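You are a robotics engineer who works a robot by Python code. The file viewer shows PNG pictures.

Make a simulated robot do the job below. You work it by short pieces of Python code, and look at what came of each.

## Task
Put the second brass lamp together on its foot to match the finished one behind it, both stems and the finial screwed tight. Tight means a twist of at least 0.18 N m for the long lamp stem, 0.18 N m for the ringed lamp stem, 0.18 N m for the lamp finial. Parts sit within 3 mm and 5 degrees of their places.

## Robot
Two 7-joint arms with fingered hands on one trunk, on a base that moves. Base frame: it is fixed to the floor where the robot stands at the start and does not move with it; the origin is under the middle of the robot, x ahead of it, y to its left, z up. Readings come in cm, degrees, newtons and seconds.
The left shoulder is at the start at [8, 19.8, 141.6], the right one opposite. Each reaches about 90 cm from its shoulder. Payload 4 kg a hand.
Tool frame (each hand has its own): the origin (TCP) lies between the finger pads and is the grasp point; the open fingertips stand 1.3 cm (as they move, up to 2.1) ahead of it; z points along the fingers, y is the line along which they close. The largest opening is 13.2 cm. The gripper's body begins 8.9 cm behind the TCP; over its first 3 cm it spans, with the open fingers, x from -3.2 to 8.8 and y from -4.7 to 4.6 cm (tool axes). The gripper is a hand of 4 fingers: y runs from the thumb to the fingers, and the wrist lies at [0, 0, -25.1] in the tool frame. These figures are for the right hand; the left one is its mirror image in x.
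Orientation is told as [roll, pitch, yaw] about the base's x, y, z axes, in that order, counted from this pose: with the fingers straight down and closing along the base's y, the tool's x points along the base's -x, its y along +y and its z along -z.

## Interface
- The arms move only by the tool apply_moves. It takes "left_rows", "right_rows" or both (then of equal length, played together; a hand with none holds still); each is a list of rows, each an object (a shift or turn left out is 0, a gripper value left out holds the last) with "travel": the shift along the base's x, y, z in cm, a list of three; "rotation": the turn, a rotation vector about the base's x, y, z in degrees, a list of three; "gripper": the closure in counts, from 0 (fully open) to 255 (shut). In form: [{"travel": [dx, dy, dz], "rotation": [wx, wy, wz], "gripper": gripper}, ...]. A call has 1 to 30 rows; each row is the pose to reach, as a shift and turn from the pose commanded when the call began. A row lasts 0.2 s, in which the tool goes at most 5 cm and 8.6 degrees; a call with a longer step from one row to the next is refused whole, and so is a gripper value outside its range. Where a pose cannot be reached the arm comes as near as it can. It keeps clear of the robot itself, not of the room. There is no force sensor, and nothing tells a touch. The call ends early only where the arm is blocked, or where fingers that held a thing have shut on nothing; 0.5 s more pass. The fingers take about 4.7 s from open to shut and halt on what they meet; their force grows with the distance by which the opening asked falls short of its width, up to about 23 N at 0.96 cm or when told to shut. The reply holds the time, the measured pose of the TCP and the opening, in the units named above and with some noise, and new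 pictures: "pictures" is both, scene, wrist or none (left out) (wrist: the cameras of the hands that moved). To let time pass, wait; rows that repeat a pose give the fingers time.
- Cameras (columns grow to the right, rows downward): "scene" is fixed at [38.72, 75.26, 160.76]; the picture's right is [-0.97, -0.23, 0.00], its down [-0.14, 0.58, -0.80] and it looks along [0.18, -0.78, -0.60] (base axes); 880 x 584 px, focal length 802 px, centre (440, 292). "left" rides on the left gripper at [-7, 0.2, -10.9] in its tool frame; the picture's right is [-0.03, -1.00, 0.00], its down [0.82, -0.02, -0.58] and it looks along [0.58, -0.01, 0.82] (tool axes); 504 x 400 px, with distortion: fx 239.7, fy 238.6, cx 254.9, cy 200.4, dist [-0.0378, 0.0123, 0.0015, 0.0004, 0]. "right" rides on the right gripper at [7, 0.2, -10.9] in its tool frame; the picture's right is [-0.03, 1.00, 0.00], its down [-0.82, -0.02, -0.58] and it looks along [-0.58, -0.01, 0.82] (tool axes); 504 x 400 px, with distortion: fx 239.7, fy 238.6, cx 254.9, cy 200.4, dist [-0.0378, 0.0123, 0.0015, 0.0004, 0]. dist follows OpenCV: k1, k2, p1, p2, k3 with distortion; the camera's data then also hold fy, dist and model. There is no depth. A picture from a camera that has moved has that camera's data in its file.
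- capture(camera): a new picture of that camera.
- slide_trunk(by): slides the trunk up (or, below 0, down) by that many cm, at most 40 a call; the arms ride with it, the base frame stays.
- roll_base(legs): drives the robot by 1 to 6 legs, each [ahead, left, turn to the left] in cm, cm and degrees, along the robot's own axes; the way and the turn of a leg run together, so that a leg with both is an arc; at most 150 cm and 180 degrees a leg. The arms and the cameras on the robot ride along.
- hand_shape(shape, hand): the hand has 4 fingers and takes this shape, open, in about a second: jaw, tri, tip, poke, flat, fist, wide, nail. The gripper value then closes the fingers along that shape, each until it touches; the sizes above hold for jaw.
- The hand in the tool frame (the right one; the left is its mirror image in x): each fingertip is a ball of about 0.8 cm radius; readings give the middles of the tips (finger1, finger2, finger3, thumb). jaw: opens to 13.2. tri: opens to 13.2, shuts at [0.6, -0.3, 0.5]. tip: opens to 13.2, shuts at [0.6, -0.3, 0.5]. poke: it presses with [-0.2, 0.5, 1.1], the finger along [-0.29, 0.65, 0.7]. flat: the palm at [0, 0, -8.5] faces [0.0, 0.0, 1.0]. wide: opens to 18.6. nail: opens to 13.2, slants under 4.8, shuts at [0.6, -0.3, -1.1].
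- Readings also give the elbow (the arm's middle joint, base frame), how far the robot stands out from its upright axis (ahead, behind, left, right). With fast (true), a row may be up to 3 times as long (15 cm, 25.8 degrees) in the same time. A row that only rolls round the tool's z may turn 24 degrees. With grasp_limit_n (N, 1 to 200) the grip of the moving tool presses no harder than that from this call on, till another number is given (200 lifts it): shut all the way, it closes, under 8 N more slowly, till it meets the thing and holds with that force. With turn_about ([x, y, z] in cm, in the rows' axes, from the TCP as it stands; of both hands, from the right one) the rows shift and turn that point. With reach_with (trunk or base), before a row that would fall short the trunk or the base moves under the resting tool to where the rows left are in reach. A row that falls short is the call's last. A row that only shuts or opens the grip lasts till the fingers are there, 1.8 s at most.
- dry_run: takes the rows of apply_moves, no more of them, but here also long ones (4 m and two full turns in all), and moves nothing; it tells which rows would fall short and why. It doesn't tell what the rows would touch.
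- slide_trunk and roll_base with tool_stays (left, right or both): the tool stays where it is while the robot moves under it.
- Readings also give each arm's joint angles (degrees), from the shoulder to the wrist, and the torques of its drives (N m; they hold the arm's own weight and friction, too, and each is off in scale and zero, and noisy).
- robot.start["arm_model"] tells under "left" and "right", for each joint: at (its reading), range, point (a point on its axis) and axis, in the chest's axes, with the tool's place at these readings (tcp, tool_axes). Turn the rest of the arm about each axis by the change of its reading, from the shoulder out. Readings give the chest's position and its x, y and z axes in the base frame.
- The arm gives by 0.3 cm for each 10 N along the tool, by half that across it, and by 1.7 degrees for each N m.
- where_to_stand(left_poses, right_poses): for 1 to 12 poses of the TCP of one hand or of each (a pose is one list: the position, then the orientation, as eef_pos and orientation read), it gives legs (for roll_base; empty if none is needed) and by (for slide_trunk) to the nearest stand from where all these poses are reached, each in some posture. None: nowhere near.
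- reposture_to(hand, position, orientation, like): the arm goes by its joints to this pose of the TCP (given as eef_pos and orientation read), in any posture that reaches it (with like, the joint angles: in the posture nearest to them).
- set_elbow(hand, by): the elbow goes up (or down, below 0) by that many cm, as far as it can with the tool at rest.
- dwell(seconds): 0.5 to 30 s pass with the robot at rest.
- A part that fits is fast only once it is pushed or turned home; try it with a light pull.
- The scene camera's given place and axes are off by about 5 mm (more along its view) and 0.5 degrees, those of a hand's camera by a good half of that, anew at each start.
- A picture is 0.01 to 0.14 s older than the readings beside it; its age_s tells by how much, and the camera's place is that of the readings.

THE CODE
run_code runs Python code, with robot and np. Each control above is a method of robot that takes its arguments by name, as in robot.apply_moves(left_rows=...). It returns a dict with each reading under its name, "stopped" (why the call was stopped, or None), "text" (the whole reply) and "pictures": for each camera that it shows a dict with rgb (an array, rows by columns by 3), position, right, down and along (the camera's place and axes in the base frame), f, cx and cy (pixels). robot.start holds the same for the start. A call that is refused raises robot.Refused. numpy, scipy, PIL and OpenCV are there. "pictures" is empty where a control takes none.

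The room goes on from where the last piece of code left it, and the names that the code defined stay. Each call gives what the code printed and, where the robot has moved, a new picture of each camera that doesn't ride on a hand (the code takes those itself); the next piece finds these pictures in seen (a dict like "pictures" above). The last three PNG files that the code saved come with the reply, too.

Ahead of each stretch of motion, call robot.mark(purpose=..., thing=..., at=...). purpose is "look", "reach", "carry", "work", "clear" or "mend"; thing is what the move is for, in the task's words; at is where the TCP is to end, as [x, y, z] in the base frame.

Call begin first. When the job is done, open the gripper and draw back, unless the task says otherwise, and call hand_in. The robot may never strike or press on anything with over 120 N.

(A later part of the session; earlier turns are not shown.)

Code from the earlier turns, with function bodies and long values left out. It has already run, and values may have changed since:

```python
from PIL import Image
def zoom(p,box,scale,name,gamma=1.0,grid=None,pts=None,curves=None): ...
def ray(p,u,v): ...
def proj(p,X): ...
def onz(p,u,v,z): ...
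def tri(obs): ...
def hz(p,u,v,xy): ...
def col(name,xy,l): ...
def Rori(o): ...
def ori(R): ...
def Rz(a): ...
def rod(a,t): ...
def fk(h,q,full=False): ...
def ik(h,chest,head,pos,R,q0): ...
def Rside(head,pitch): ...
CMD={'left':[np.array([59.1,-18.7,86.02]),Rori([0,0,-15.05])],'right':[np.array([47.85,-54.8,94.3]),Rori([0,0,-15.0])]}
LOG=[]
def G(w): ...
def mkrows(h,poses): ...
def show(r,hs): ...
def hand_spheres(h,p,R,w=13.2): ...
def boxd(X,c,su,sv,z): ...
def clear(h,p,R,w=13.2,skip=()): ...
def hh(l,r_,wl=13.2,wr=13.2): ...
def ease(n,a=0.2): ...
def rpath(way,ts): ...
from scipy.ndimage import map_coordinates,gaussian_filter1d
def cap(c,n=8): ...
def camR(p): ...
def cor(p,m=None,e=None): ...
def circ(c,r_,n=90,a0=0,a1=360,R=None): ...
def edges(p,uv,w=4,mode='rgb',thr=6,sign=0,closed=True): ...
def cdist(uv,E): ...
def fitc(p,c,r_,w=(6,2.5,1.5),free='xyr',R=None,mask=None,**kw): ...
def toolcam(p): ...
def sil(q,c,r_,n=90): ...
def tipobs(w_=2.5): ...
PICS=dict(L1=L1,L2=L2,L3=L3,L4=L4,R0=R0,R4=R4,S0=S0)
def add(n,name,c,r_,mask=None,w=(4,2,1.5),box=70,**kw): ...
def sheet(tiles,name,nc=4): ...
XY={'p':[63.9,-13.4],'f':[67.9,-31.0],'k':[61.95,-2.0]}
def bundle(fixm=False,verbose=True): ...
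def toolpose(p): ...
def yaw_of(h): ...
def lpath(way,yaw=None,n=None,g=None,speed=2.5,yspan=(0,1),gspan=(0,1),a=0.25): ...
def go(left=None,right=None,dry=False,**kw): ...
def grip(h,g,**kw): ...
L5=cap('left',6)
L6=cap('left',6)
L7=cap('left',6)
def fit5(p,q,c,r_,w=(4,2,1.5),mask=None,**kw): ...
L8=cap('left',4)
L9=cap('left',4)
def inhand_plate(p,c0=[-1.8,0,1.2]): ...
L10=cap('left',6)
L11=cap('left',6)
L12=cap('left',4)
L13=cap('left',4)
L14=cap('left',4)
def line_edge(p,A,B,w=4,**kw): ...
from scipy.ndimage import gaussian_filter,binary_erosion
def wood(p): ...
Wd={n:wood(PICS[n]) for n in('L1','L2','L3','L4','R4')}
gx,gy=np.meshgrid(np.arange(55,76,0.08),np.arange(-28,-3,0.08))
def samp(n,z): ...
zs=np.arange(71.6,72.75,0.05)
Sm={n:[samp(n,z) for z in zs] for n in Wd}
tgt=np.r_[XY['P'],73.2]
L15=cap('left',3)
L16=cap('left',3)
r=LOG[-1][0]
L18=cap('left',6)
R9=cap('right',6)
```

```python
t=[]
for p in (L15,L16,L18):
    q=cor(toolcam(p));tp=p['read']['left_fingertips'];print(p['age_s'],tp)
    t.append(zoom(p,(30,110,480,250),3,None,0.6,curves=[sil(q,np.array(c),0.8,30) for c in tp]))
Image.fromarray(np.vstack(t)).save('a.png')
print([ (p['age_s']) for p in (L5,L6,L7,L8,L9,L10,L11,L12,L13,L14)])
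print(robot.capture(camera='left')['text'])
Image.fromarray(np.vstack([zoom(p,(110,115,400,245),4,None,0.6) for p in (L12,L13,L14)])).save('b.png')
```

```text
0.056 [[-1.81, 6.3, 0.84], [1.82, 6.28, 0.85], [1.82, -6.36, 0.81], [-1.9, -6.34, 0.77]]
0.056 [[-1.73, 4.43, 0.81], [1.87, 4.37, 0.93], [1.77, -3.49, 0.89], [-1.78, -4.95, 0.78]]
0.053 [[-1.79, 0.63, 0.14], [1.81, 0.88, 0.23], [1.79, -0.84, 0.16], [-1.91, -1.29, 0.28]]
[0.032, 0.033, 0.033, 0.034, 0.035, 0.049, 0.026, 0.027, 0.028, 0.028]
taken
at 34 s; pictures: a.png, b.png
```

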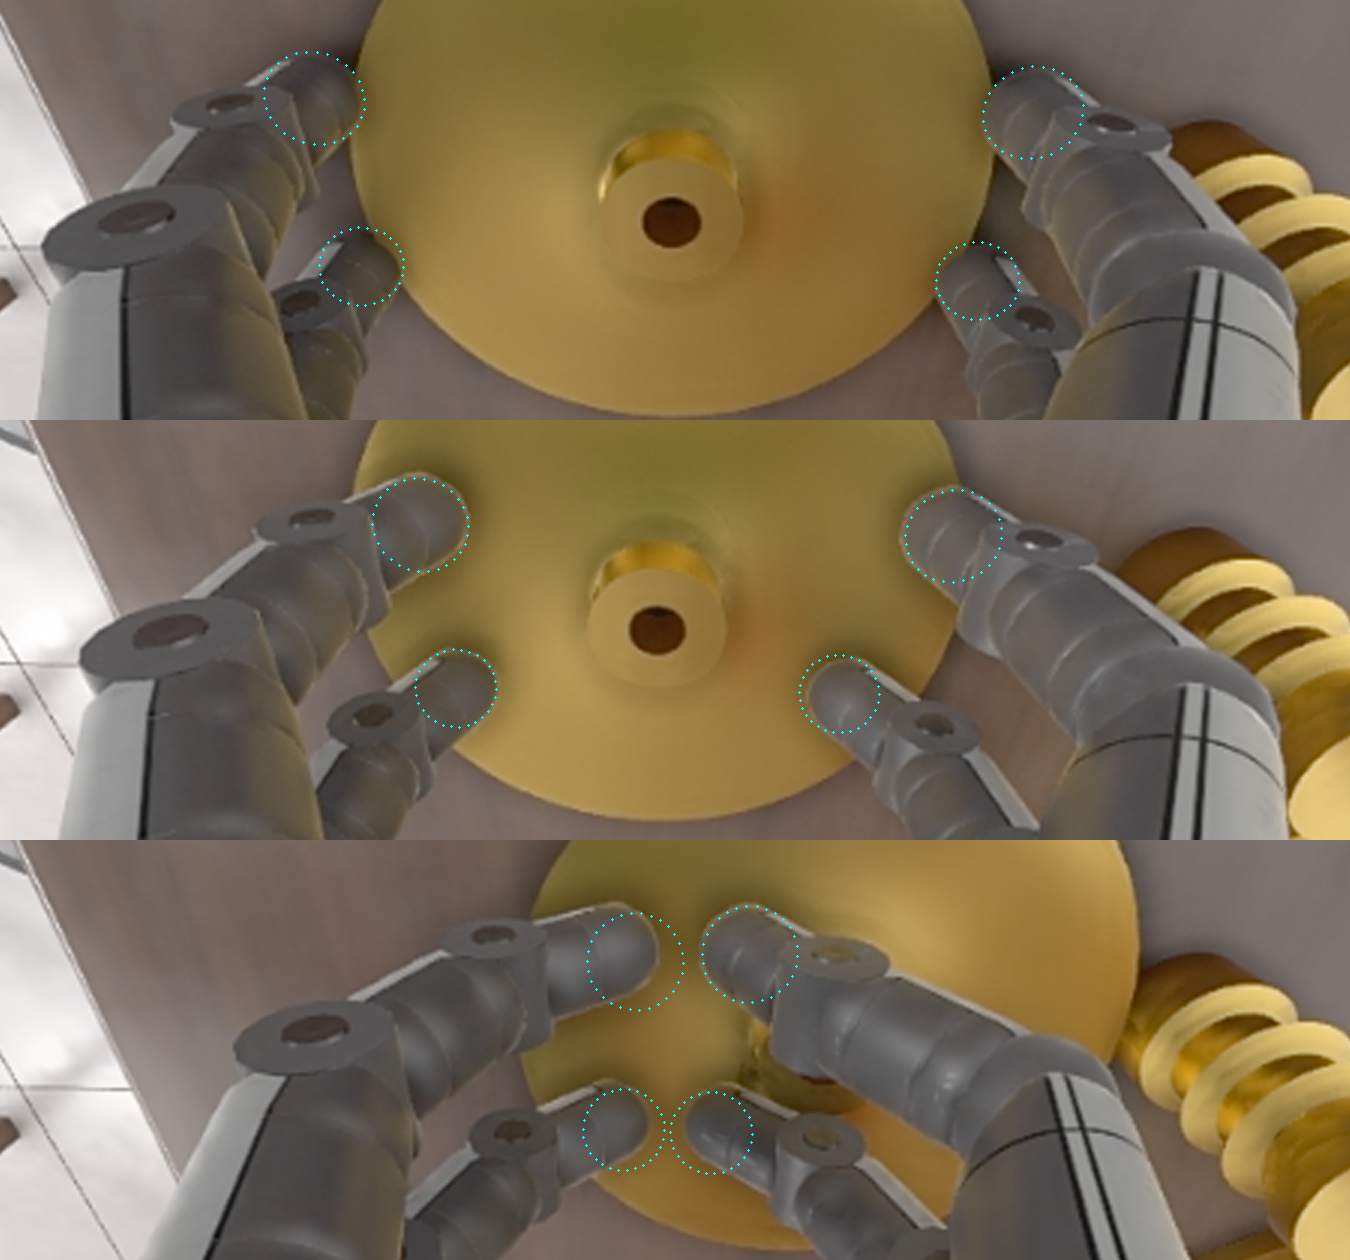

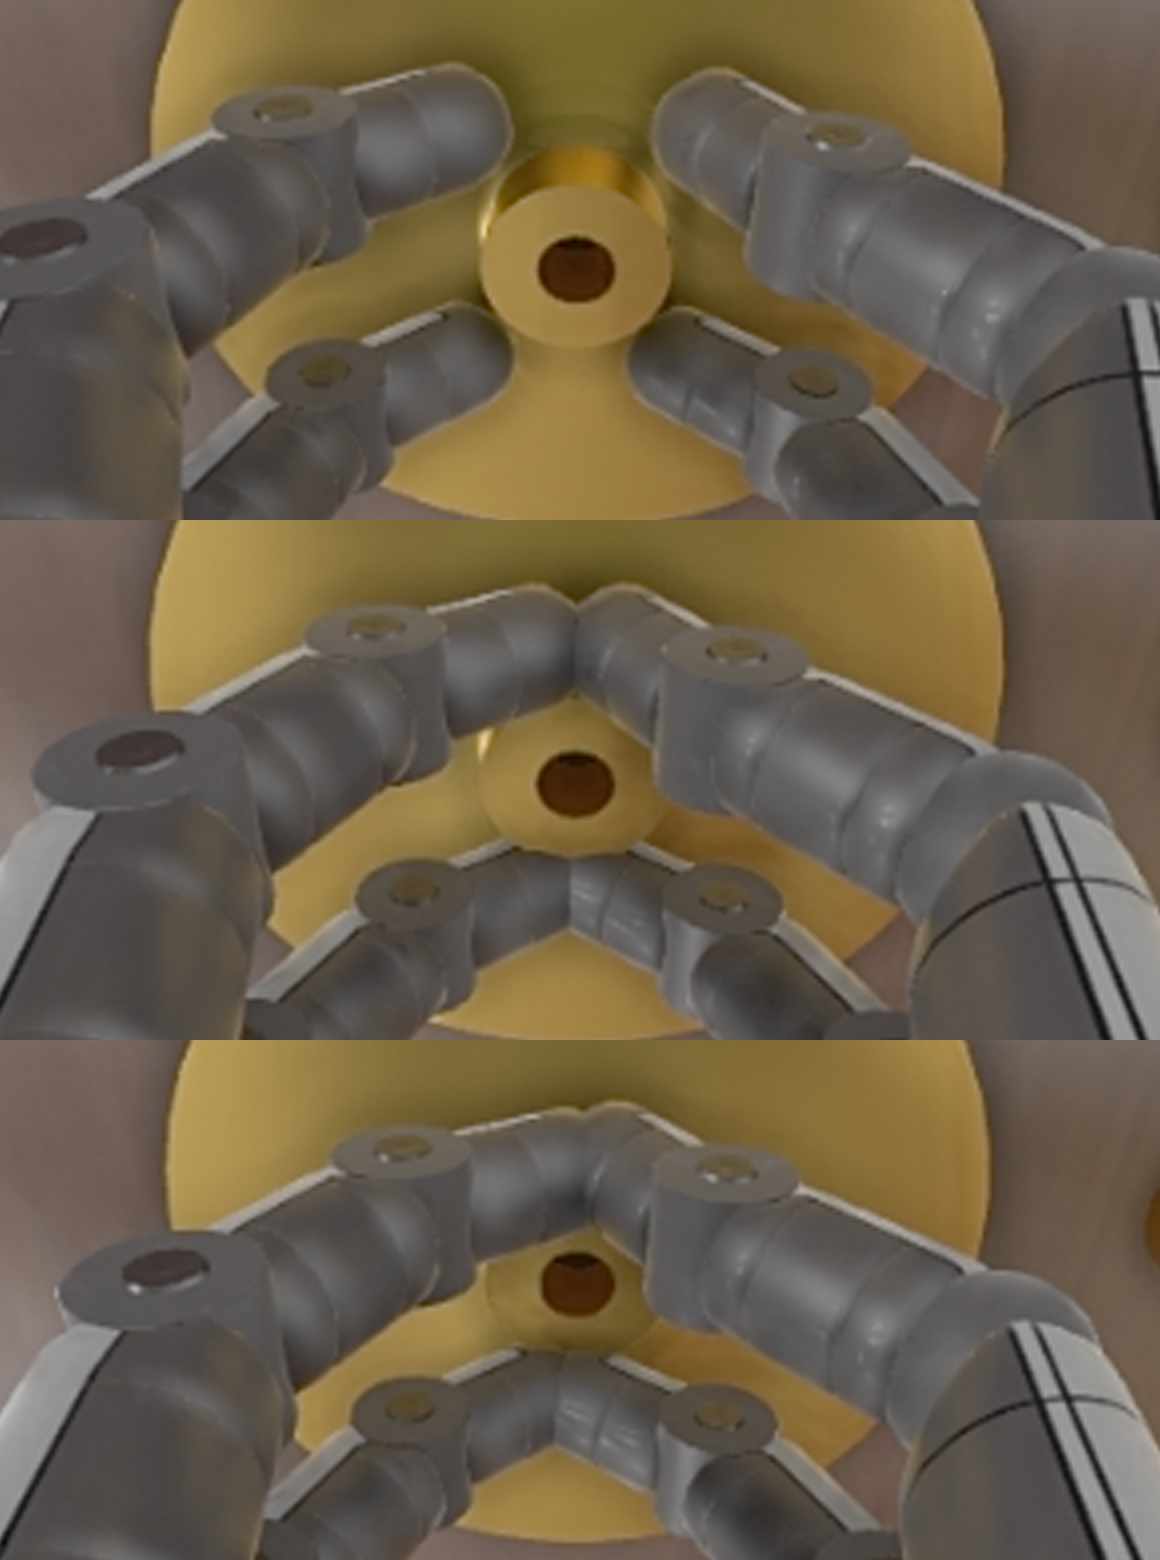

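```python
def hand_spheres(h,p,R,w=13.2):
    s=1 if h=='right' else -1;S=[];yt=w/2+0.8
    yd=np.interp(yt,[0.8,4.1,7.4],[2.5,5.3,7.4]);ym=np.interp(yt,[0.8,4.1,7.4],[4.9,6.2,6.4])
    for x in (-1.8,1.8):
        for sg in (-1,1):
            for y,z,rr in [(yt,0.55,0.8),(yd,-1.3,1.05),((yd+ym)/2,-2.7,1.0),(ym,-4.1,1.25),((ym+3.7)/2,-6.3,1.2),(3.7,-8.6,1.3)]: S.append([x,sg*y,z,rr])
    for y in(-1.5,1.5): S.append([0,y,-11.5,3.6])
    S+=[[0,0,-15,3.8],[0,0,-19,4],[0,0,-25,5.5],[s*7.5,0,-11.6,2.0],[-s*4.3,1,-11.7,1.8],[-s*4.3,-1,-11.7,1.8]]
    S=np.array(S);return np.array(p)+S[:,:3]@R.T,S[:,3]
def dw(s=0.5,hs=['left']):
    r=robot.dwell(seconds=s);LOG.append((r,None));show(r,hs);return r
XY['P']=np.array([67.2,-14.33])
robot.mark(purpose='mend',thing='lamp drip plate',at=[67.2,-14.3,73.5])
p0=CMD['left'][0]
r=go(lpath([[64.0,-14.9,76.2]],yaw=125,n=5,g=(1.6,3.6)),quiet=True)
P_=lpath([[64.5,-14.8,76.2],np.r_[XY['P'],75.2]],yaw=180,n=18,g=(4.5,12.3),yspan=(0,0.7),gspan=(0,0.85))
print([clear('left',p,R,13.2*(1-g/255),skip=())[1] for p,R,g in P_],[hh(l_,CMD['right']) for l_ in P_[::3]])
assert min(clear('left',p,R,13.2*(1-g/255))[1] for p,R,g in P_)>0.7
r=go(P_)
r=dw(0.5)
L19=cap('left',4);inhand_plate(L19,[0,0,2.55])
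zoom(L19,(0,0,504,400),2,'a.png',0.8)
```

```text
[np.float64(1.7), np.float64(1.6), np.float64(1.5), np.float64(1.6), np.float64(1.7), np.float64(2.1), np.float64(2.5), np.float64(2.7), np.float64(2.7), np.float64(2.6), np.float64(2.5), np.float64(2.4), np.float64(2.3), np.float64(2.2), np.float64(2.1), np.float64(2.0), np.float64(1.9), np.float64(1.9)] [np.float64(-0.1), np.float64(0.7), np.float64(0.8), np.float64(2.1), np.float64(3.8), np.float64(4.4)]
left t 39.1 pos [67.11, -14.13, 75.25] cmd [ 67.2  -14.33  75.2 ] ori [-0.4, -0.3, 179.8] cmd [  0.   0. 180.] w 12.36 chest 134.78
   q [-6.2, -0.7, 9.2, 85.6, 141.3, 115.8, 72.4] tau [0.03, 8.49, 8.88, 6.0, 0.01, -0.07, -0.09]
   tips [[-1.83, 6.99, 0.6], [1.77, 7.01, 0.65], [1.77, -6.9, 0.49], [-1.88, -6.97, 0.48]]
left t 39.6 pos [67.12, -14.12, 75.25] cmd [ 67.2  -14.33  75.2 ] ori [-0.4, -0.2, 179.8] cmd [  0.   0. 180.] w 12.36 chest 134.78
   q [-6.2, -0.7, 9.2, 85.6, 141.2, 115.8, 72.4] tau [-0.3, 8.29, 9.12, 6.35, -0.07, 0.0, -0.09]
   tips [[-1.83, 6.99, 0.6], [1.77, 7.01, 0.65], [1.77, -6.9, 0.49], [-1.88, -6.97, 0.48]]
rim [ 0.04  0.14  2.55 -0.25  0.19] hole [0.04 0.14 1.63] 0.528
at 40 s; pictures: scene, a.png
```

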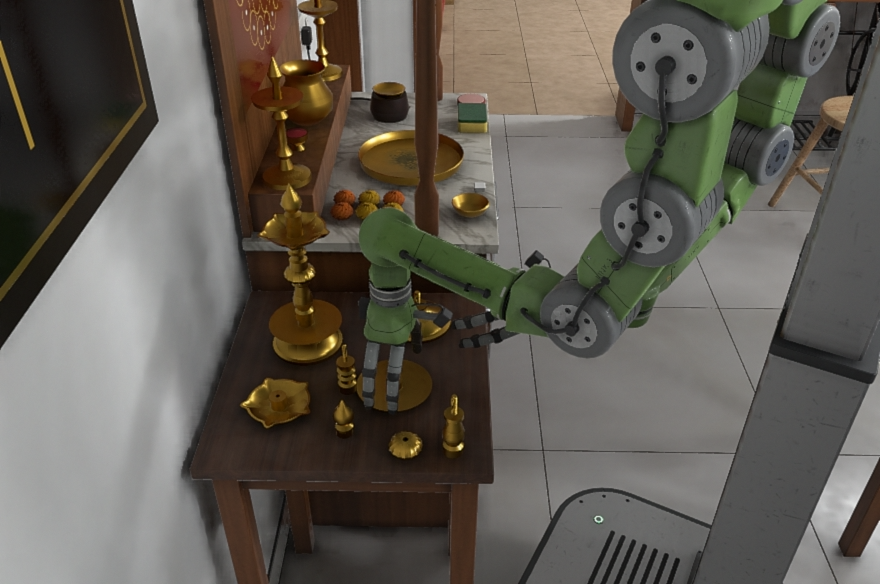

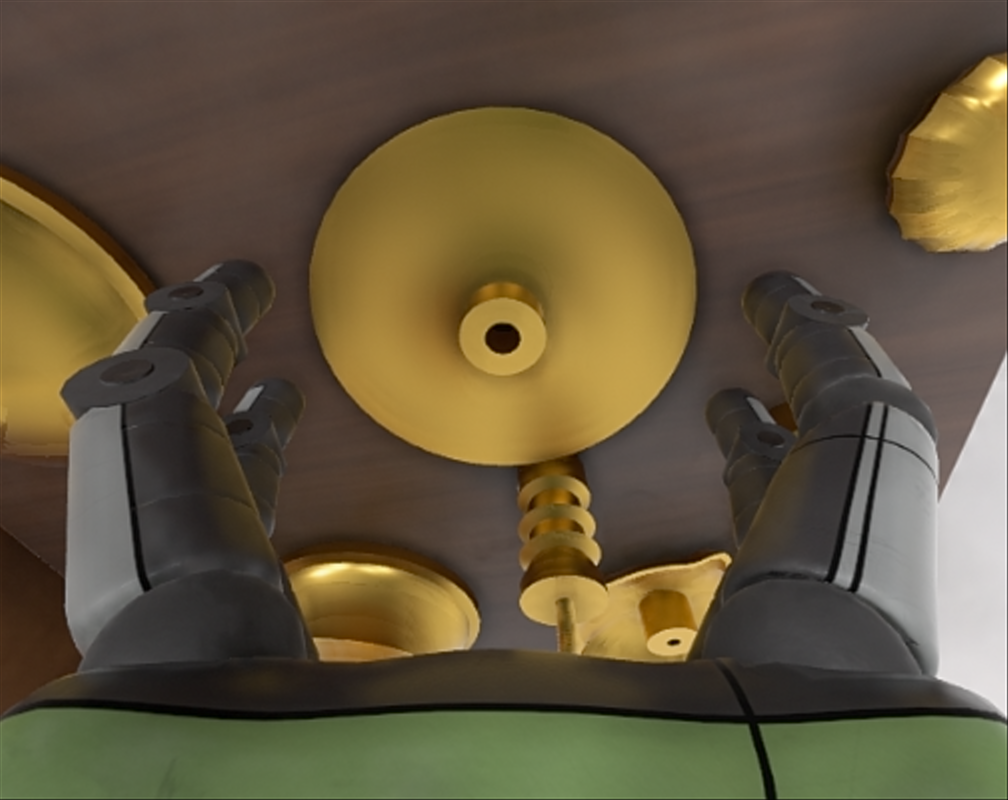

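```python
tgt=np.r_[CMD['left'][0][:2]+[0.04,-0.14],73.3]
r=go(lpath([tgt],n=5))
L20=cap('left',3);inhand_plate(L20,[0,0,0.7])
r=grip('left',255,grasp_limit_n=6)
L21=cap('left',3);inhand_plate(L21,[0,0,0.7])
r=dw(0.5)
L22=cap('left',3);inhand_plate(L22,[0,0,0.7])
Image.fromarray(np.vstack([zoom(p,(20,110,490,250),2.8,None,0.6) for p in (L20,L21,L22)])).save('a.png')
```

```text
left t 40.9 pos [67.22, -14.36, 73.45] cmd [ 67.24 -14.47  73.3 ] ori [-0.3, -0.2, 179.7] cmd [  0.   0. 180.] w 12.36 chest 134.78
   q [-6.4, 0.7, 7.2, 82.9, 143.8, 111.0, 75.1] tau [0.27, 7.63, 9.19, 6.34, 0.04, -0.06, -0.04]
   tips [[-1.83, 6.99, 0.6], [1.77, 7.01, 0.65], [1.77, -6.9, 0.49], [-1.88, -6.97, 0.48]]
rim [ 0.02 -0.03  0.68 -0.3   0.03] hole [ 0.   -0.03 -0.24] 0.529
left t 42.4 pos [67.28, -14.38, 73.4] cmd [ 67.24 -14.47  73.3 ] ori [-0.3, -0.1, 179.7] cmd [  0.   0. 180.] w 11.03 chest 134.78
   q [-6.3, 0.8, 7.2, 82.8, 143.9, 110.8, 75.1] tau [-0.41, 7.56, 8.88, 5.65, 0.0, 0.18, -0.05]
   tips [[-1.79, 6.16, 0.64], [1.74, 6.22, 0.67], [1.83, -6.38, 0.43], [-1.93, -6.32, 0.61]]
rim [-0.06 -0.07  0.7  -0.26  0.06] hole [-0.08 -0.06 -0.22] 0.528
left t 42.9 pos [67.28, -14.39, 73.41] cmd [ 67.24 -14.47  73.3 ] ori [-0.2, -0.1, 179.7] cmd [  0.   0. 180.] w 11.02 chest 134.78
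   q [-6.3, 0.8, 7.2, 82.8, 143.9, 110.8, 75.1] tau [-0.13, 7.11, 8.23, 5.49, 0.09, 0.16, -0.05]
   tips [[-1.79, 6.16, 0.64], [1.74, 6.22, 0.67], [1.83, -6.38, 0.43], [-1.93, -6.32, 0.61]]
rim [-0.06 -0.08  0.71 -0.24  0.09] hole [-0.08 -0.07 -0.21] 0.529
at 43 s; pictures: scene, a.png
```

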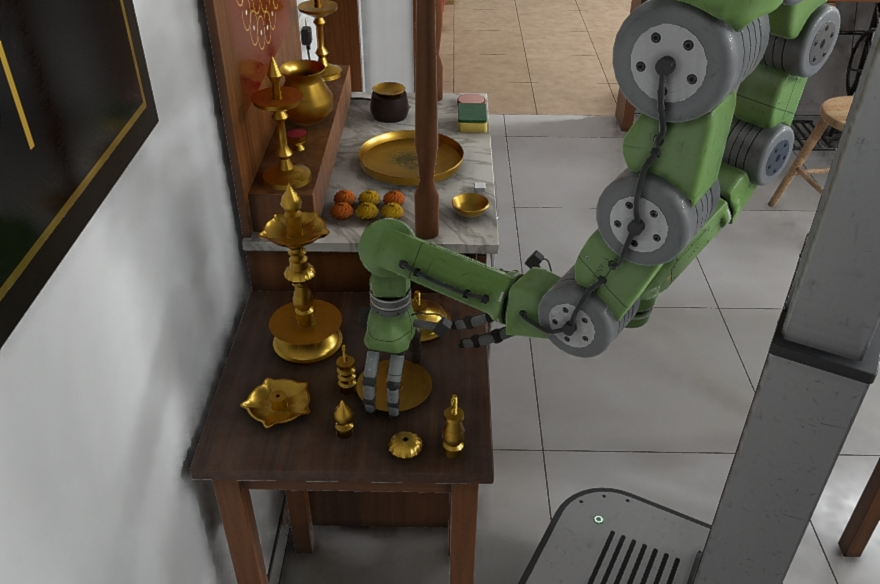

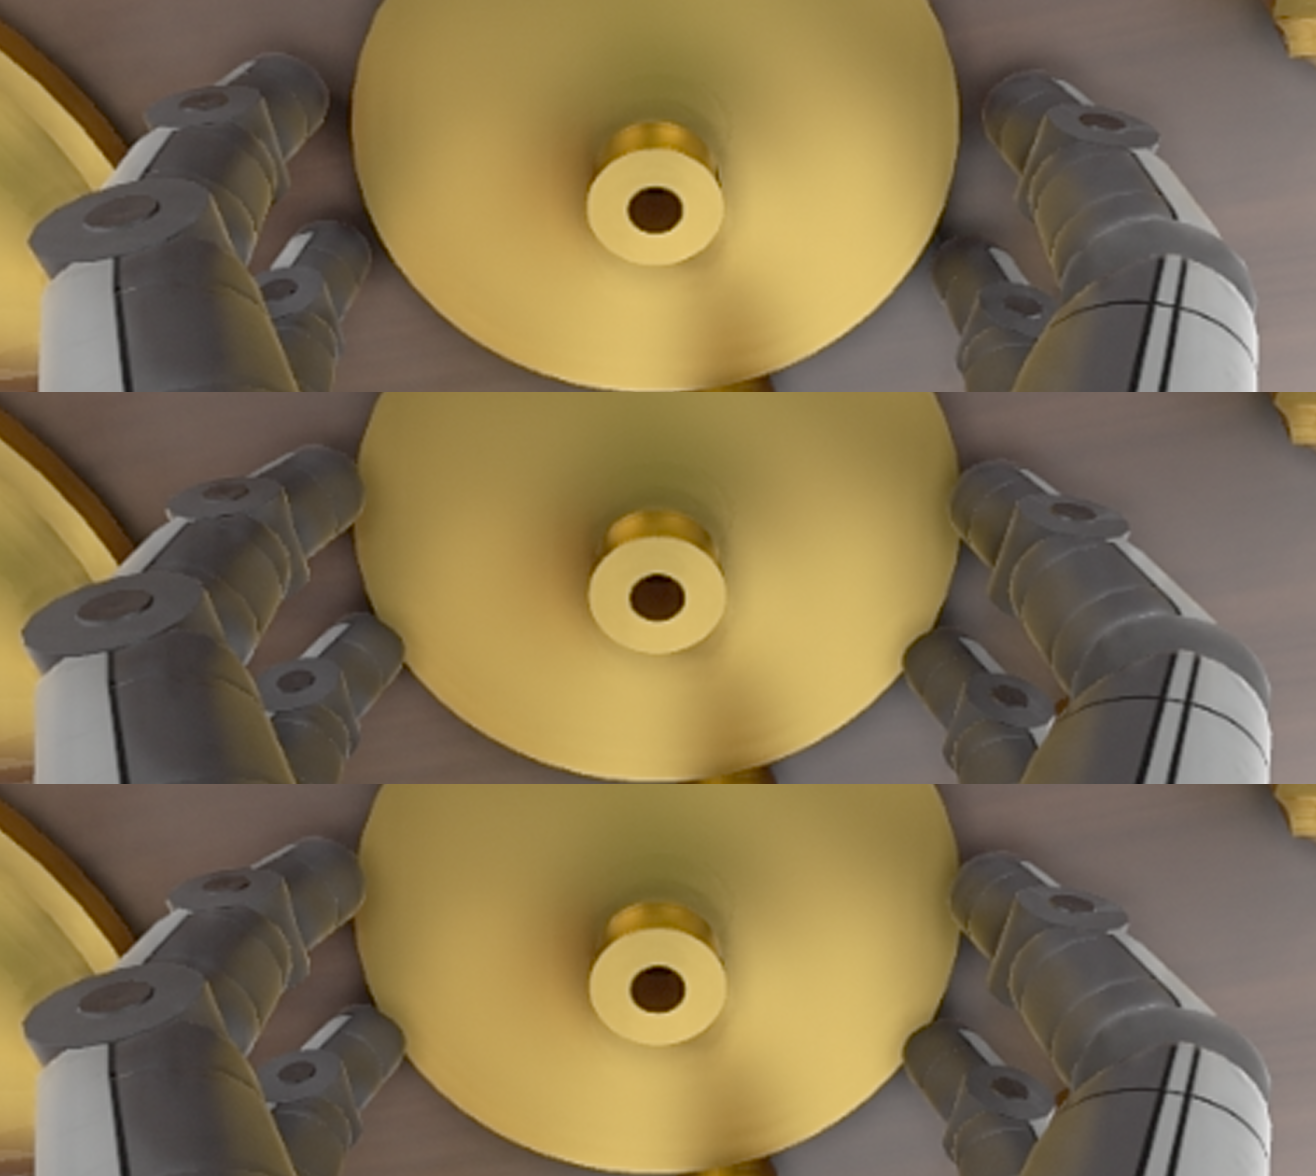

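```python
robot.mark(purpose='carry',thing='lamp drip plate',at=[*XY['f'],77.5])
r=go(lpath([CMD['left'][0]+[0,0,0.5]],n=3))
L23=cap('left',3);inhand_plate(L23,[0,0,0.8])
R10=cap('right',4);print(fit5(R10,cor(R10),[67.2,-14.4,72.9],5.97,w=(6,3,1.5),mode='l',sign=-1,thr=8)[0])
Image.fromarray(np.vstack([zoom(p,(20,110,490,250),2.8,None,0.6) for p in (L22,L23)])).save('a.png')
zoom(R10,(60,80,200,220),7,'b.png',0.55)
```

```text
left t 44.0 pos [67.38, -14.53, 74.01] cmd [ 67.24 -14.47  73.8 ] ori [-0.3, 0.0, 179.8] cmd [  0.   0. 180.] w 10.28 chest 134.73
   q [-6.4, 0.5, 7.7, 83.5, 143.2, 112.1, 74.6] tau [0.45, 5.16, 6.54, 4.06, -0.1, -0.03, -0.14]
   tips [[-1.77, 5.47, 0.57], [1.77, 5.52, 0.63], [1.85, -5.69, 0.56], [-1.8, -5.73, 0.59]]
rim [-0.13 -0.19  1.3  -0.23 -0.01] hole [-0.14 -0.19  0.38] 0.53
[ 67.18 -14.26  72.67   0.13  -0.07]
at 44 s; pictures: scene, a.png, b.png
```

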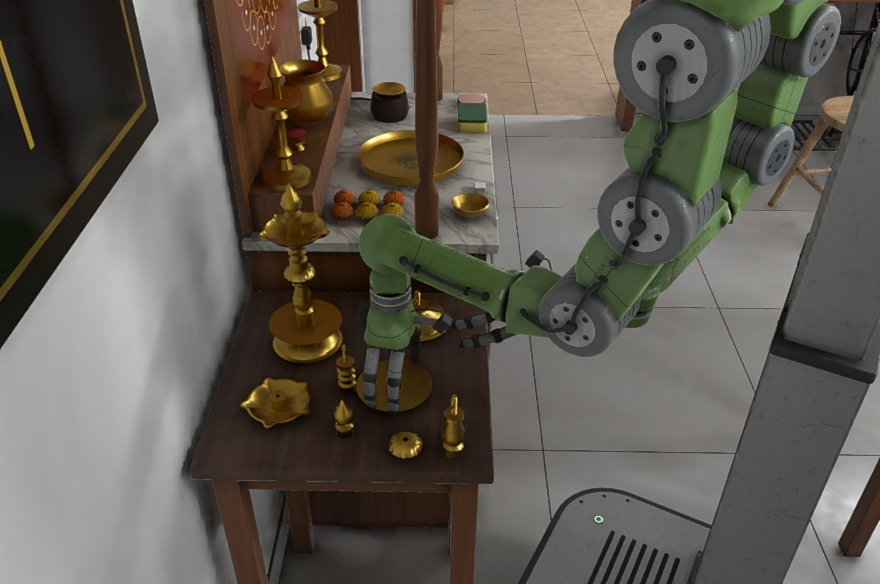

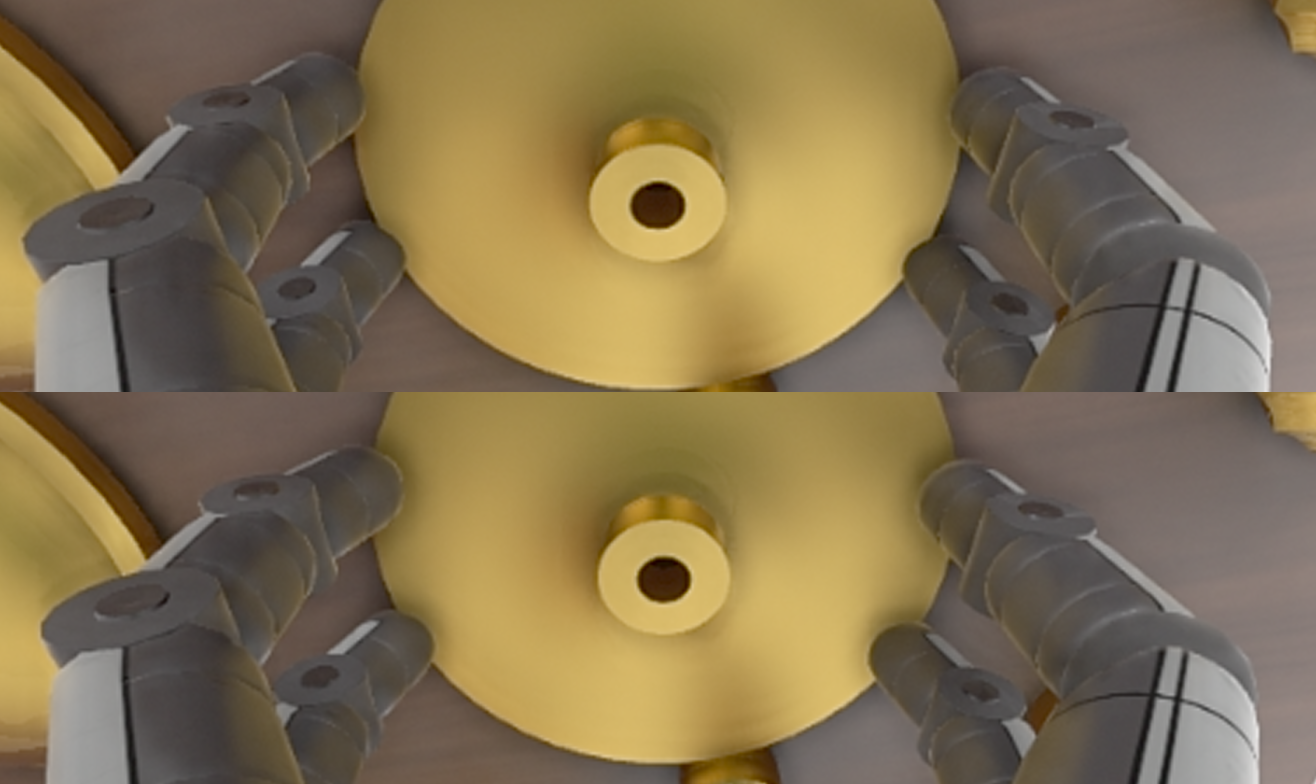

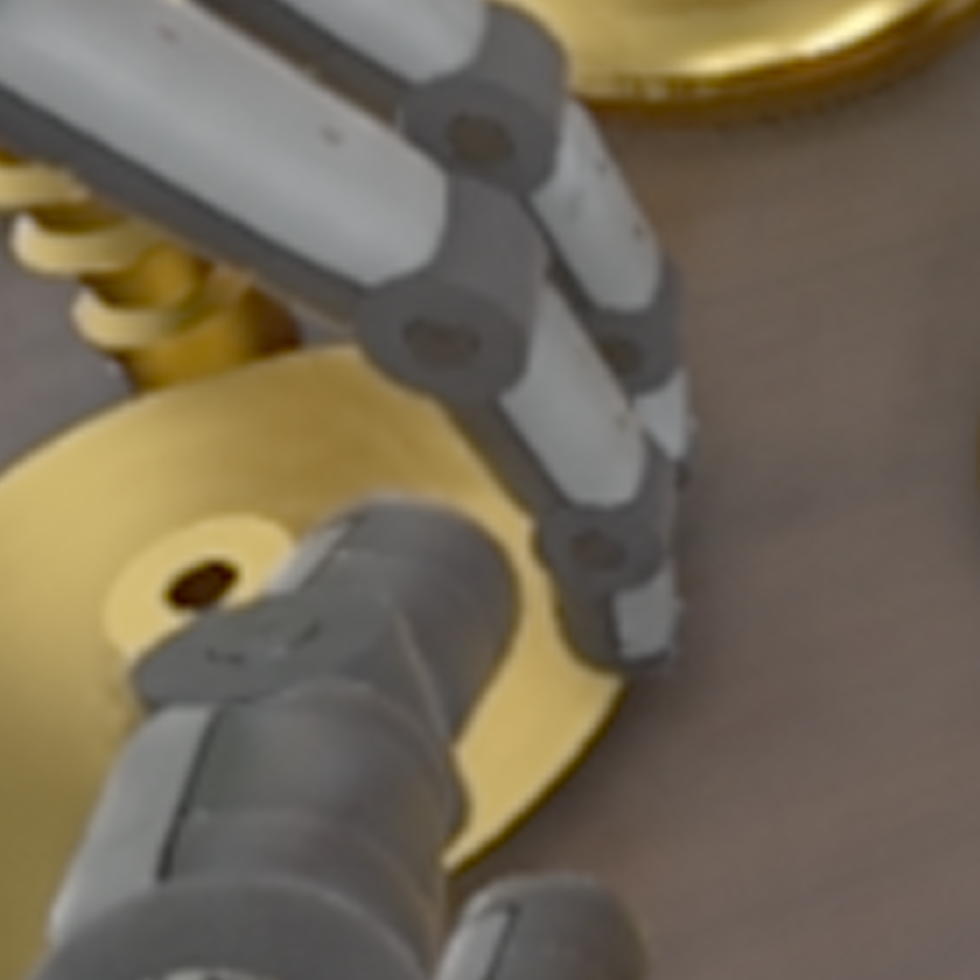

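```python
robot.mark(purpose='mend',thing='lamp drip plate',at=[67.2,-14.3,73.1])
Rl=CMD['left'][1];xy=np.array([67.15,-14.36])
r=go([(np.r_[xy,z],Rl,G(12.5)) for z in (74.1,74.2,74.2,74.2,74.2,74.1)])
assert min(abs(t[1]) for t in r['left_fingertips'])>6.8
r=go(lpath([np.r_[xy,73.0]],n=4))
L20=cap('left',3);inhand_plate(L20,[0,0,0.6])
r=grip('left',255,grasp_limit_n=7)
L21=cap('left',3);inhand_plate(L21,[0,0,0.6])
Image.fromarray(np.vstack([zoom(p,(20,110,490,250),2.8,None,0.6) for p in (L20,L21)])).save('a.png')
```

```text
left t 45.3 pos [67.23, -14.21, 74.07] cmd [ 67.15 -14.36  74.1 ] ori [-0.2, -0.1, 179.8] cmd [  0.   0. 180.] w 12.54 chest 134.77
   q [-6.1, -0.1, 8.0, 84.1, 143.0, 112.6, 74.1] tau [-0.24, 8.33, 9.03, 6.21, 0.01, -0.03, -0.09]
   tips [[-1.8, 7.14, 0.55], [1.83, 7.04, 0.47], [1.76, -7.16, 0.5], [-1.78, -7.18, 0.47]]
left t 46.6 pos [67.28, -14.42, 73.27] cmd [ 67.15 -14.36  73.  ] ori [0.0, 0.0, 179.8] cmd [  0.   0. 180.] w 12.44 chest 134.79
   q [-6.1, 0.7, 7.0, 82.7, 144.5, 109.9, 75.4] tau [0.43, 6.43, 7.59, 4.92, 0.1, -0.22, -0.12]
   tips [[-1.8, 7.14, 0.55], [1.83, 7.04, 0.47], [1.76, -7.16, 0.5], [-1.78, -7.18, 0.47]]
rim [-0.06  0.02  0.48 -0.01 -0.17] hole [-0.07  0.03 -0.44] 0.53
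left t 48.3 pos [67.31, -14.3, 73.24] cmd [ 67.15 -14.36  73.  ] ori [0.0, 0.2, 179.7] cmd [  0.   0. 180.] w 10.81 chest 134.78
   q [-6.1, 0.6, 7.1, 82.8, 144.5, 109.9, 75.4] tau [-0.1, 5.13, 5.94, 3.46, -0.19, 0.03, -0.04]
   tips [[-1.77, 6.25, 0.51], [1.81, 6.26, 0.49], [1.77, -6.31, 0.53], [-1.87, -6.34, 0.58]]
rim [-0.11 -0.05  0.58 -0.   -0.29] hole [-0.11 -0.04 -0.34] 0.527
at 48 s; pictures: scene, a.png
```

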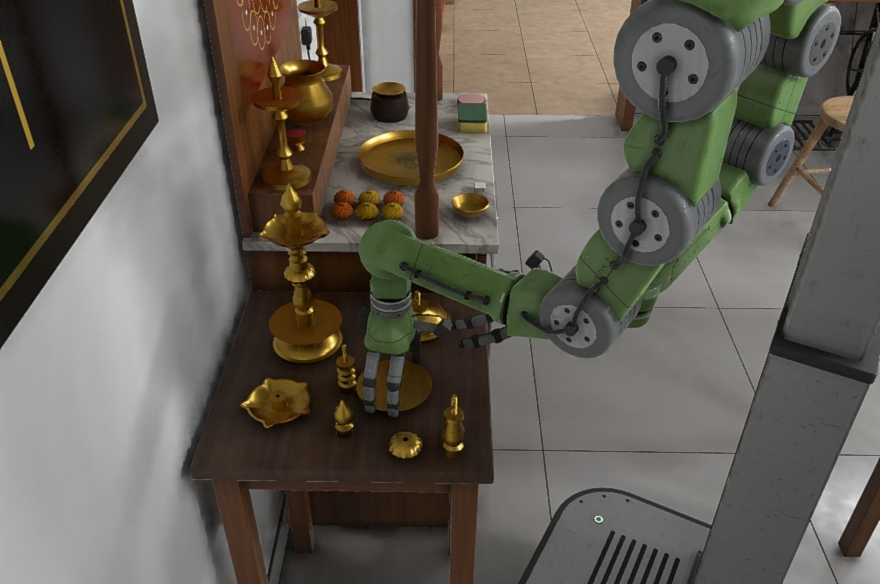

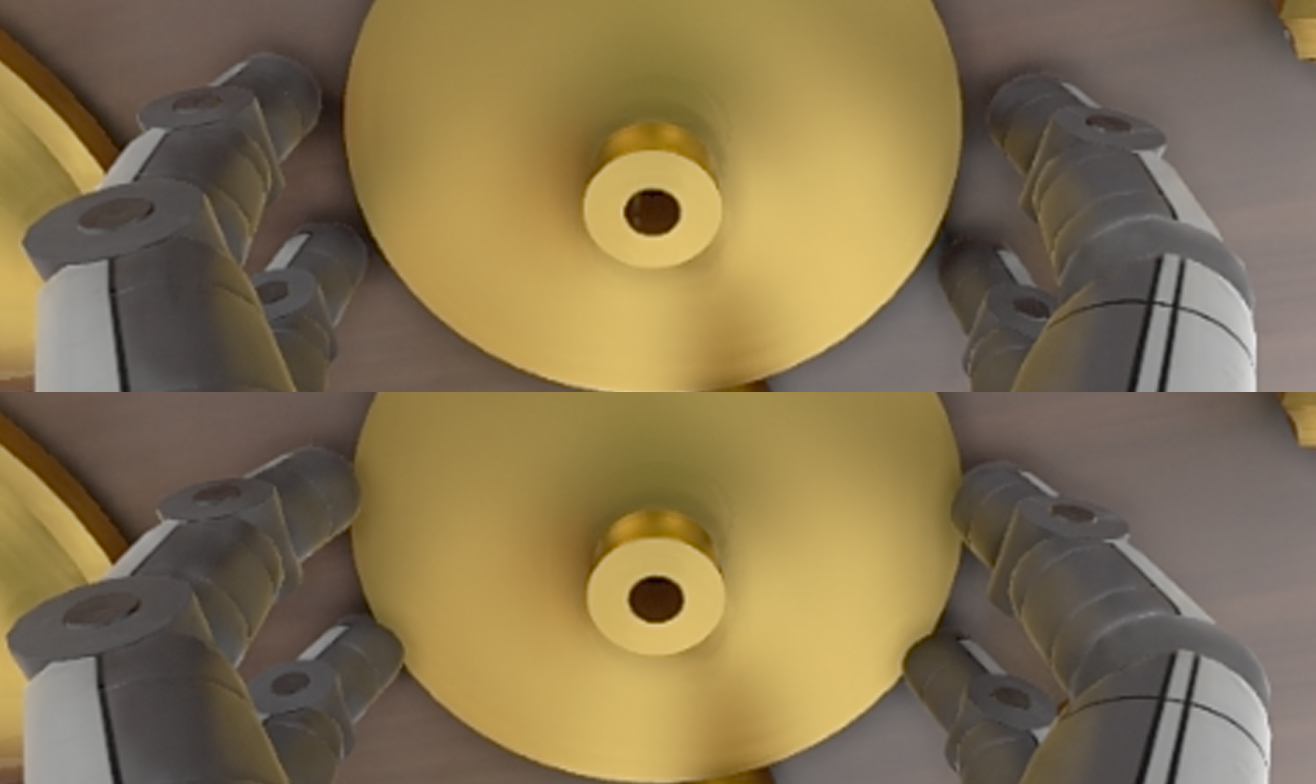

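```python
r=grip('left',255,grasp_limit_n=14)
L22=cap('left',3);inhand_plate(L22,[0,0,0.6])
Image.fromarray(np.vstack([zoom(p,(20,110,490,250),2.8,None,0.6) for p in (L21,L22)])).save('a.png')
```

```text
left t 48.8 pos [67.32, -14.32, 73.26] cmd [ 67.15 -14.36  73.  ] ori [0.1, 0.3, 179.7] cmd [  0.   0. 180.] w 10.76 chest 134.78
   q [-6.1, 0.6, 7.1, 82.9, 144.5, 109.9, 75.3] tau [0.54, 4.35, 5.54, 3.65, -0.11, 0.0, -0.07]
   tips [[-1.77, 6.23, 0.53], [1.77, 6.16, 0.53], [1.8, -6.25, 0.5], [-1.87, -6.34, 0.58]]
rim [-0.11 -0.05  0.61  0.1  -0.33] hole [-0.12 -0.05 -0.31] 0.528
at 49 s; pictures: scene, a.png
```

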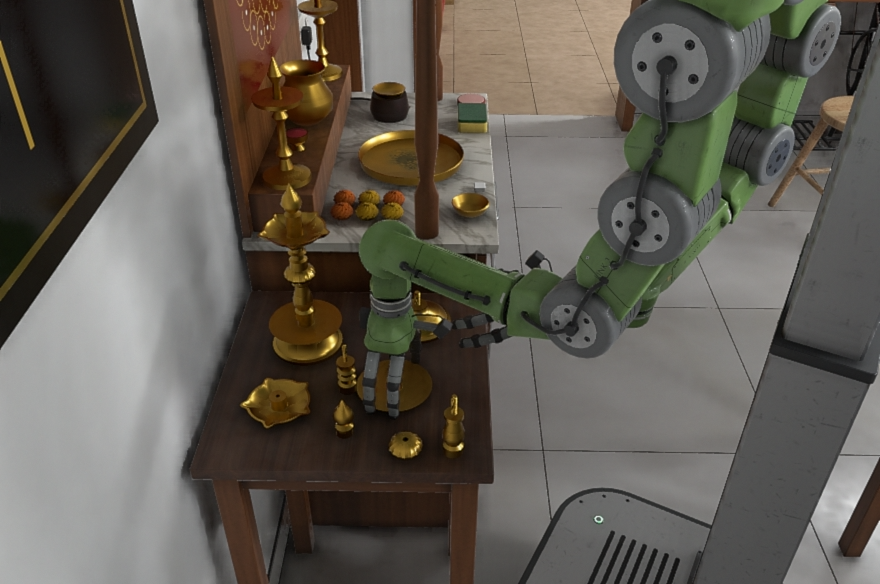

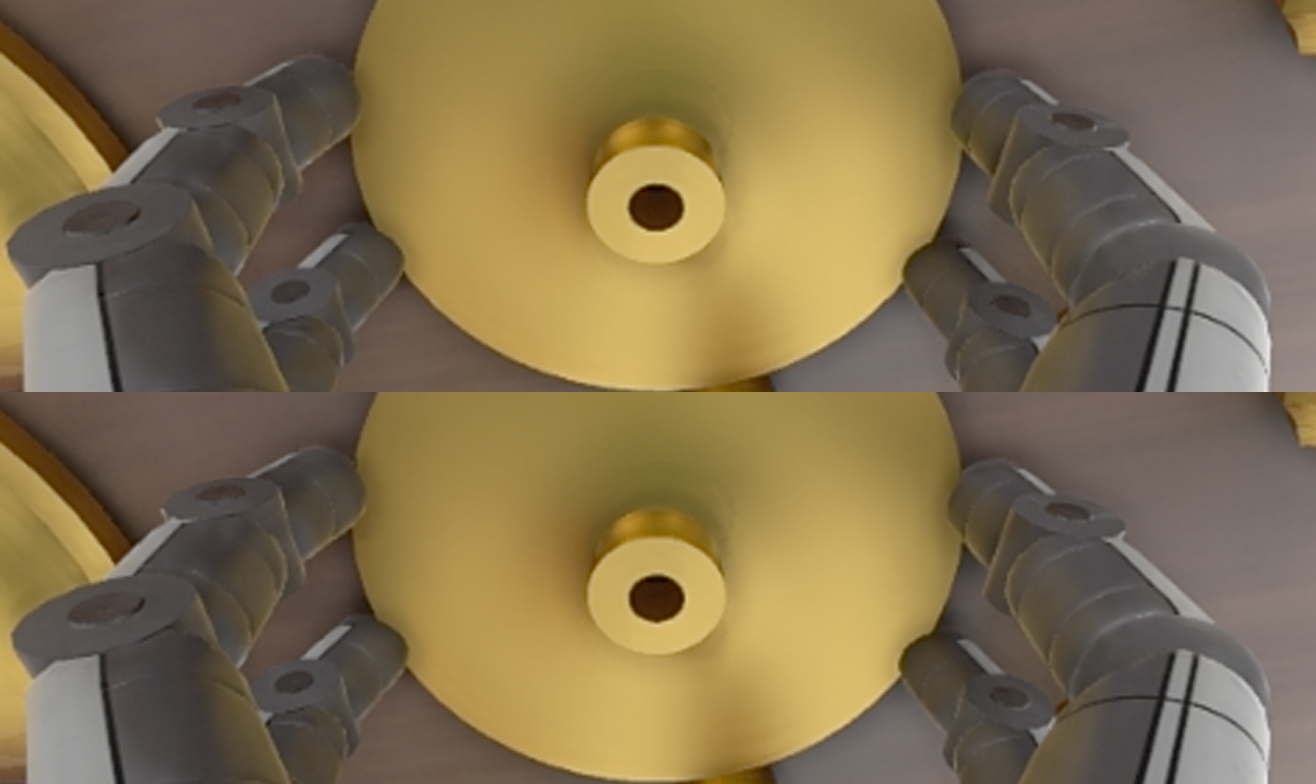

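```python
r=dw(0.7);L23=cap('left',3);inhand_plate(L23,[0,0,0.6])
```

```text
left t 49.5 pos [67.32, -14.32, 73.27] cmd [ 67.15 -14.36  73.  ] ori [0.1, 0.3, 179.6] cmd [  0.   0. 180.] w 10.68 chest 134.78
   q [-6.1, 0.6, 7.1, 82.9, 144.5, 109.9, 75.3] tau [0.1, 4.98, 5.76, 3.24, -0.2, 0.06, 0.0]
   tips [[-1.77, 6.23, 0.53], [1.77, 6.16, 0.53], [1.8, -6.25, 0.5], [-1.87, -6.34, 0.58]]
rim [-0.12 -0.06  0.61  0.08 -0.36] hole [-0.12 -0.05 -0.31] 0.527
at 50 s; pictures: scene
```

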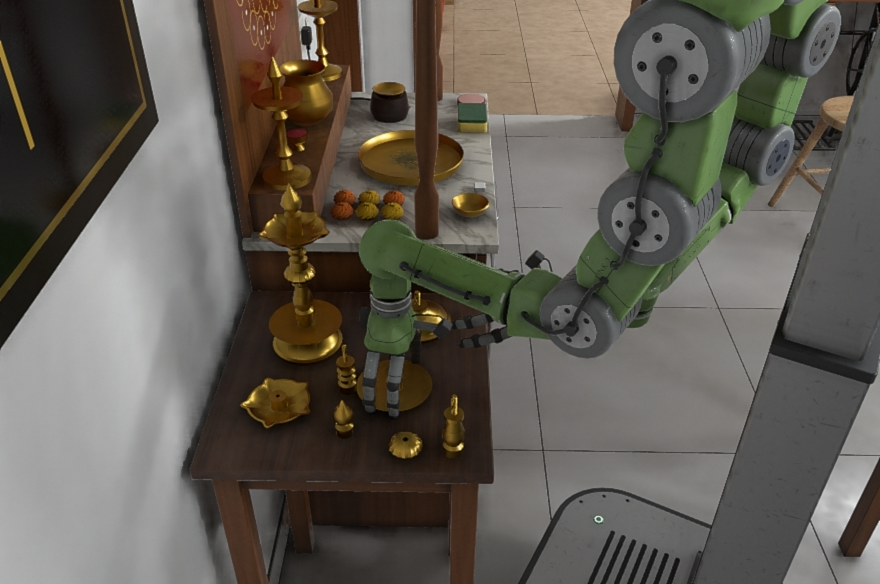

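```python
robot.mark(purpose='carry',thing='lamp drip plate',at=[*XY['f'],77.3])
r=go(lpath([np.r_[xy,73.25]],n=2))
L24=cap('left',3);x,c=inhand_plate(L24,[0,0,0.6])
if x[2]<0.72:
    r=go(lpath([np.r_[xy,73.7]],n=2))
    L25=cap('left',3);x,c=inhand_plate(L25,[0,0,0.7])
    R10=cap('right',4);print(fit5(R10,cor(R10),[67.2,-14.4,72.9],5.97,w=(6,3,1.5),mode='l',sign=-1,thr=8)[0])
```

```text
left t 50.4 pos [67.35, -14.39, 74.13] cmd [ 67.15 -14.36  73.25] ori [0.0, 0.5, 179.7] cmd [  0.   0. 180.] w 10.1 chest 134.82
   q [-6.1, 0.4, 7.7, 83.6, 143.9, 111.1, 74.7] tau [0.06, 1.41, 2.43, 0.43, 0.01, 0.57, -0.08]
   tips [[-1.87, 5.19, 0.65], [1.8, 5.12, 0.7], [1.81, -5.35, 0.71], [-1.87, -5.39, 0.67]]
rim [-0.29 -0.14  1.28  0.15 -0.58] hole [-0.29 -0.13  0.36] 0.527
at 50 s; pictures: scene
```

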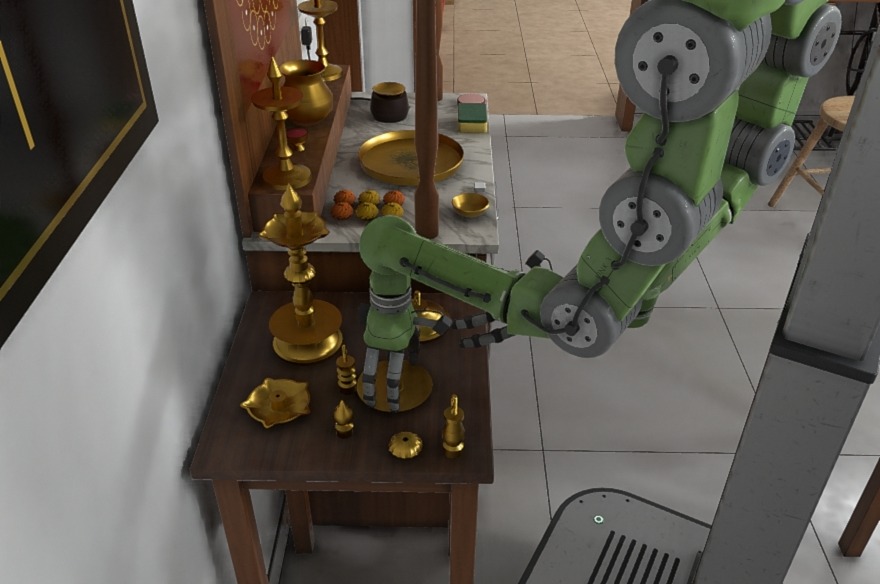

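```python
robot.mark(purpose='mend',thing='lamp drip plate',at=[64.9,-16.4,73.4])
xy=np.array([67.1,-14.3])
rows=[(np.r_[xy,z],Rori([0,0,y]),G(12.5)) for z,y in ((74.0,180),(74.3,180),(74.3,176),(74.3,169),(74.3,162),(74.3,155),(74.3,150),(74.2,148))]
r=go(rows,grasp_limit_n=10)
L26=cap('left',3);x,c=inhand_plate(L26,[0,0,1.55])
print([clear('left',*CMD['left'],12.5)])
assert min(abs(t[1]) for t in r['left_fingertips'])>6.9 and np.hypot(*x[:2])<0.35
Rl=CMD['left'][1];d=np.array([-0.67,-0.74])
rows=[(np.r_[xy+d*s,z],Rl,None) for s,z in ((0,73.9),(0,73.5),(0.05,73.32),(0.35,73.3),(0.8,73.3),(1.3,73.3),(1.8,73.3),(2.3,73.3),(2.7,73.3),(2.9,73.3))]
r=go(rows)
L27=cap('left',3);x,c=inhand_plate(L27,[0,-0.5,0.7])
R11=cap('right',4);print(fitc(R11,[65.6,-16,72.67],5.97,w=(10,5,3,1.5),mode='y',sign=-1,thr=8,free='xy')[0])
zoom(L27,(0,0,504,400),2,'a.png',0.8)
```

```text
left t 52.4 pos [67.12, -14.29, 74.07] cmd [ 67.1 -14.3  74.2] ori [0.2, -0.2, 147.8] cmd [  0.   0. 148.] w 12.41 chest 134.62
   q [-6.0, -1.3, 10.0, 83.2, 143.3, 112.4, 42.1] tau [0.27, 7.77, 9.17, 6.32, 0.01, -0.06, -0.05]
   tips [[-1.75, 6.99, 0.53], [1.8, 7.1, 0.46], [1.76, -7.03, 0.47], [-1.81, -6.97, 0.5]]
rim [-0.13  0.06  1.45  0.1  -0.13] hole [-0.14  0.07  0.53] 0.534
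[('ring', np.float64(0.5))]
left t 54.9 pos [65.37, -16.31, 73.29] cmd [ 65.16 -16.45  73.3 ] ori [0.1, -0.2, 147.9] cmd [  0.   0. 148.] w 12.43 chest 134.62
   q [-10.4, -2.3, 9.2, 83.7, 144.2, 110.4, 47.6] tau [-0.52, 7.21, 8.36, 5.55, 0.36, 0.23, -0.09]
   tips [[-1.75, 6.99, 0.53], [1.8, 7.1, 0.46], [1.85, -7.13, 0.57], [-1.84, -7.08, 0.54]]
rim [ 0.2  -0.62  0.55  0.01 -0.04] hole [ 0.19 -0.62 -0.37] 0.529
[ 65.72 -15.86  72.67]
at 55 s; pictures: scene, a.png
```

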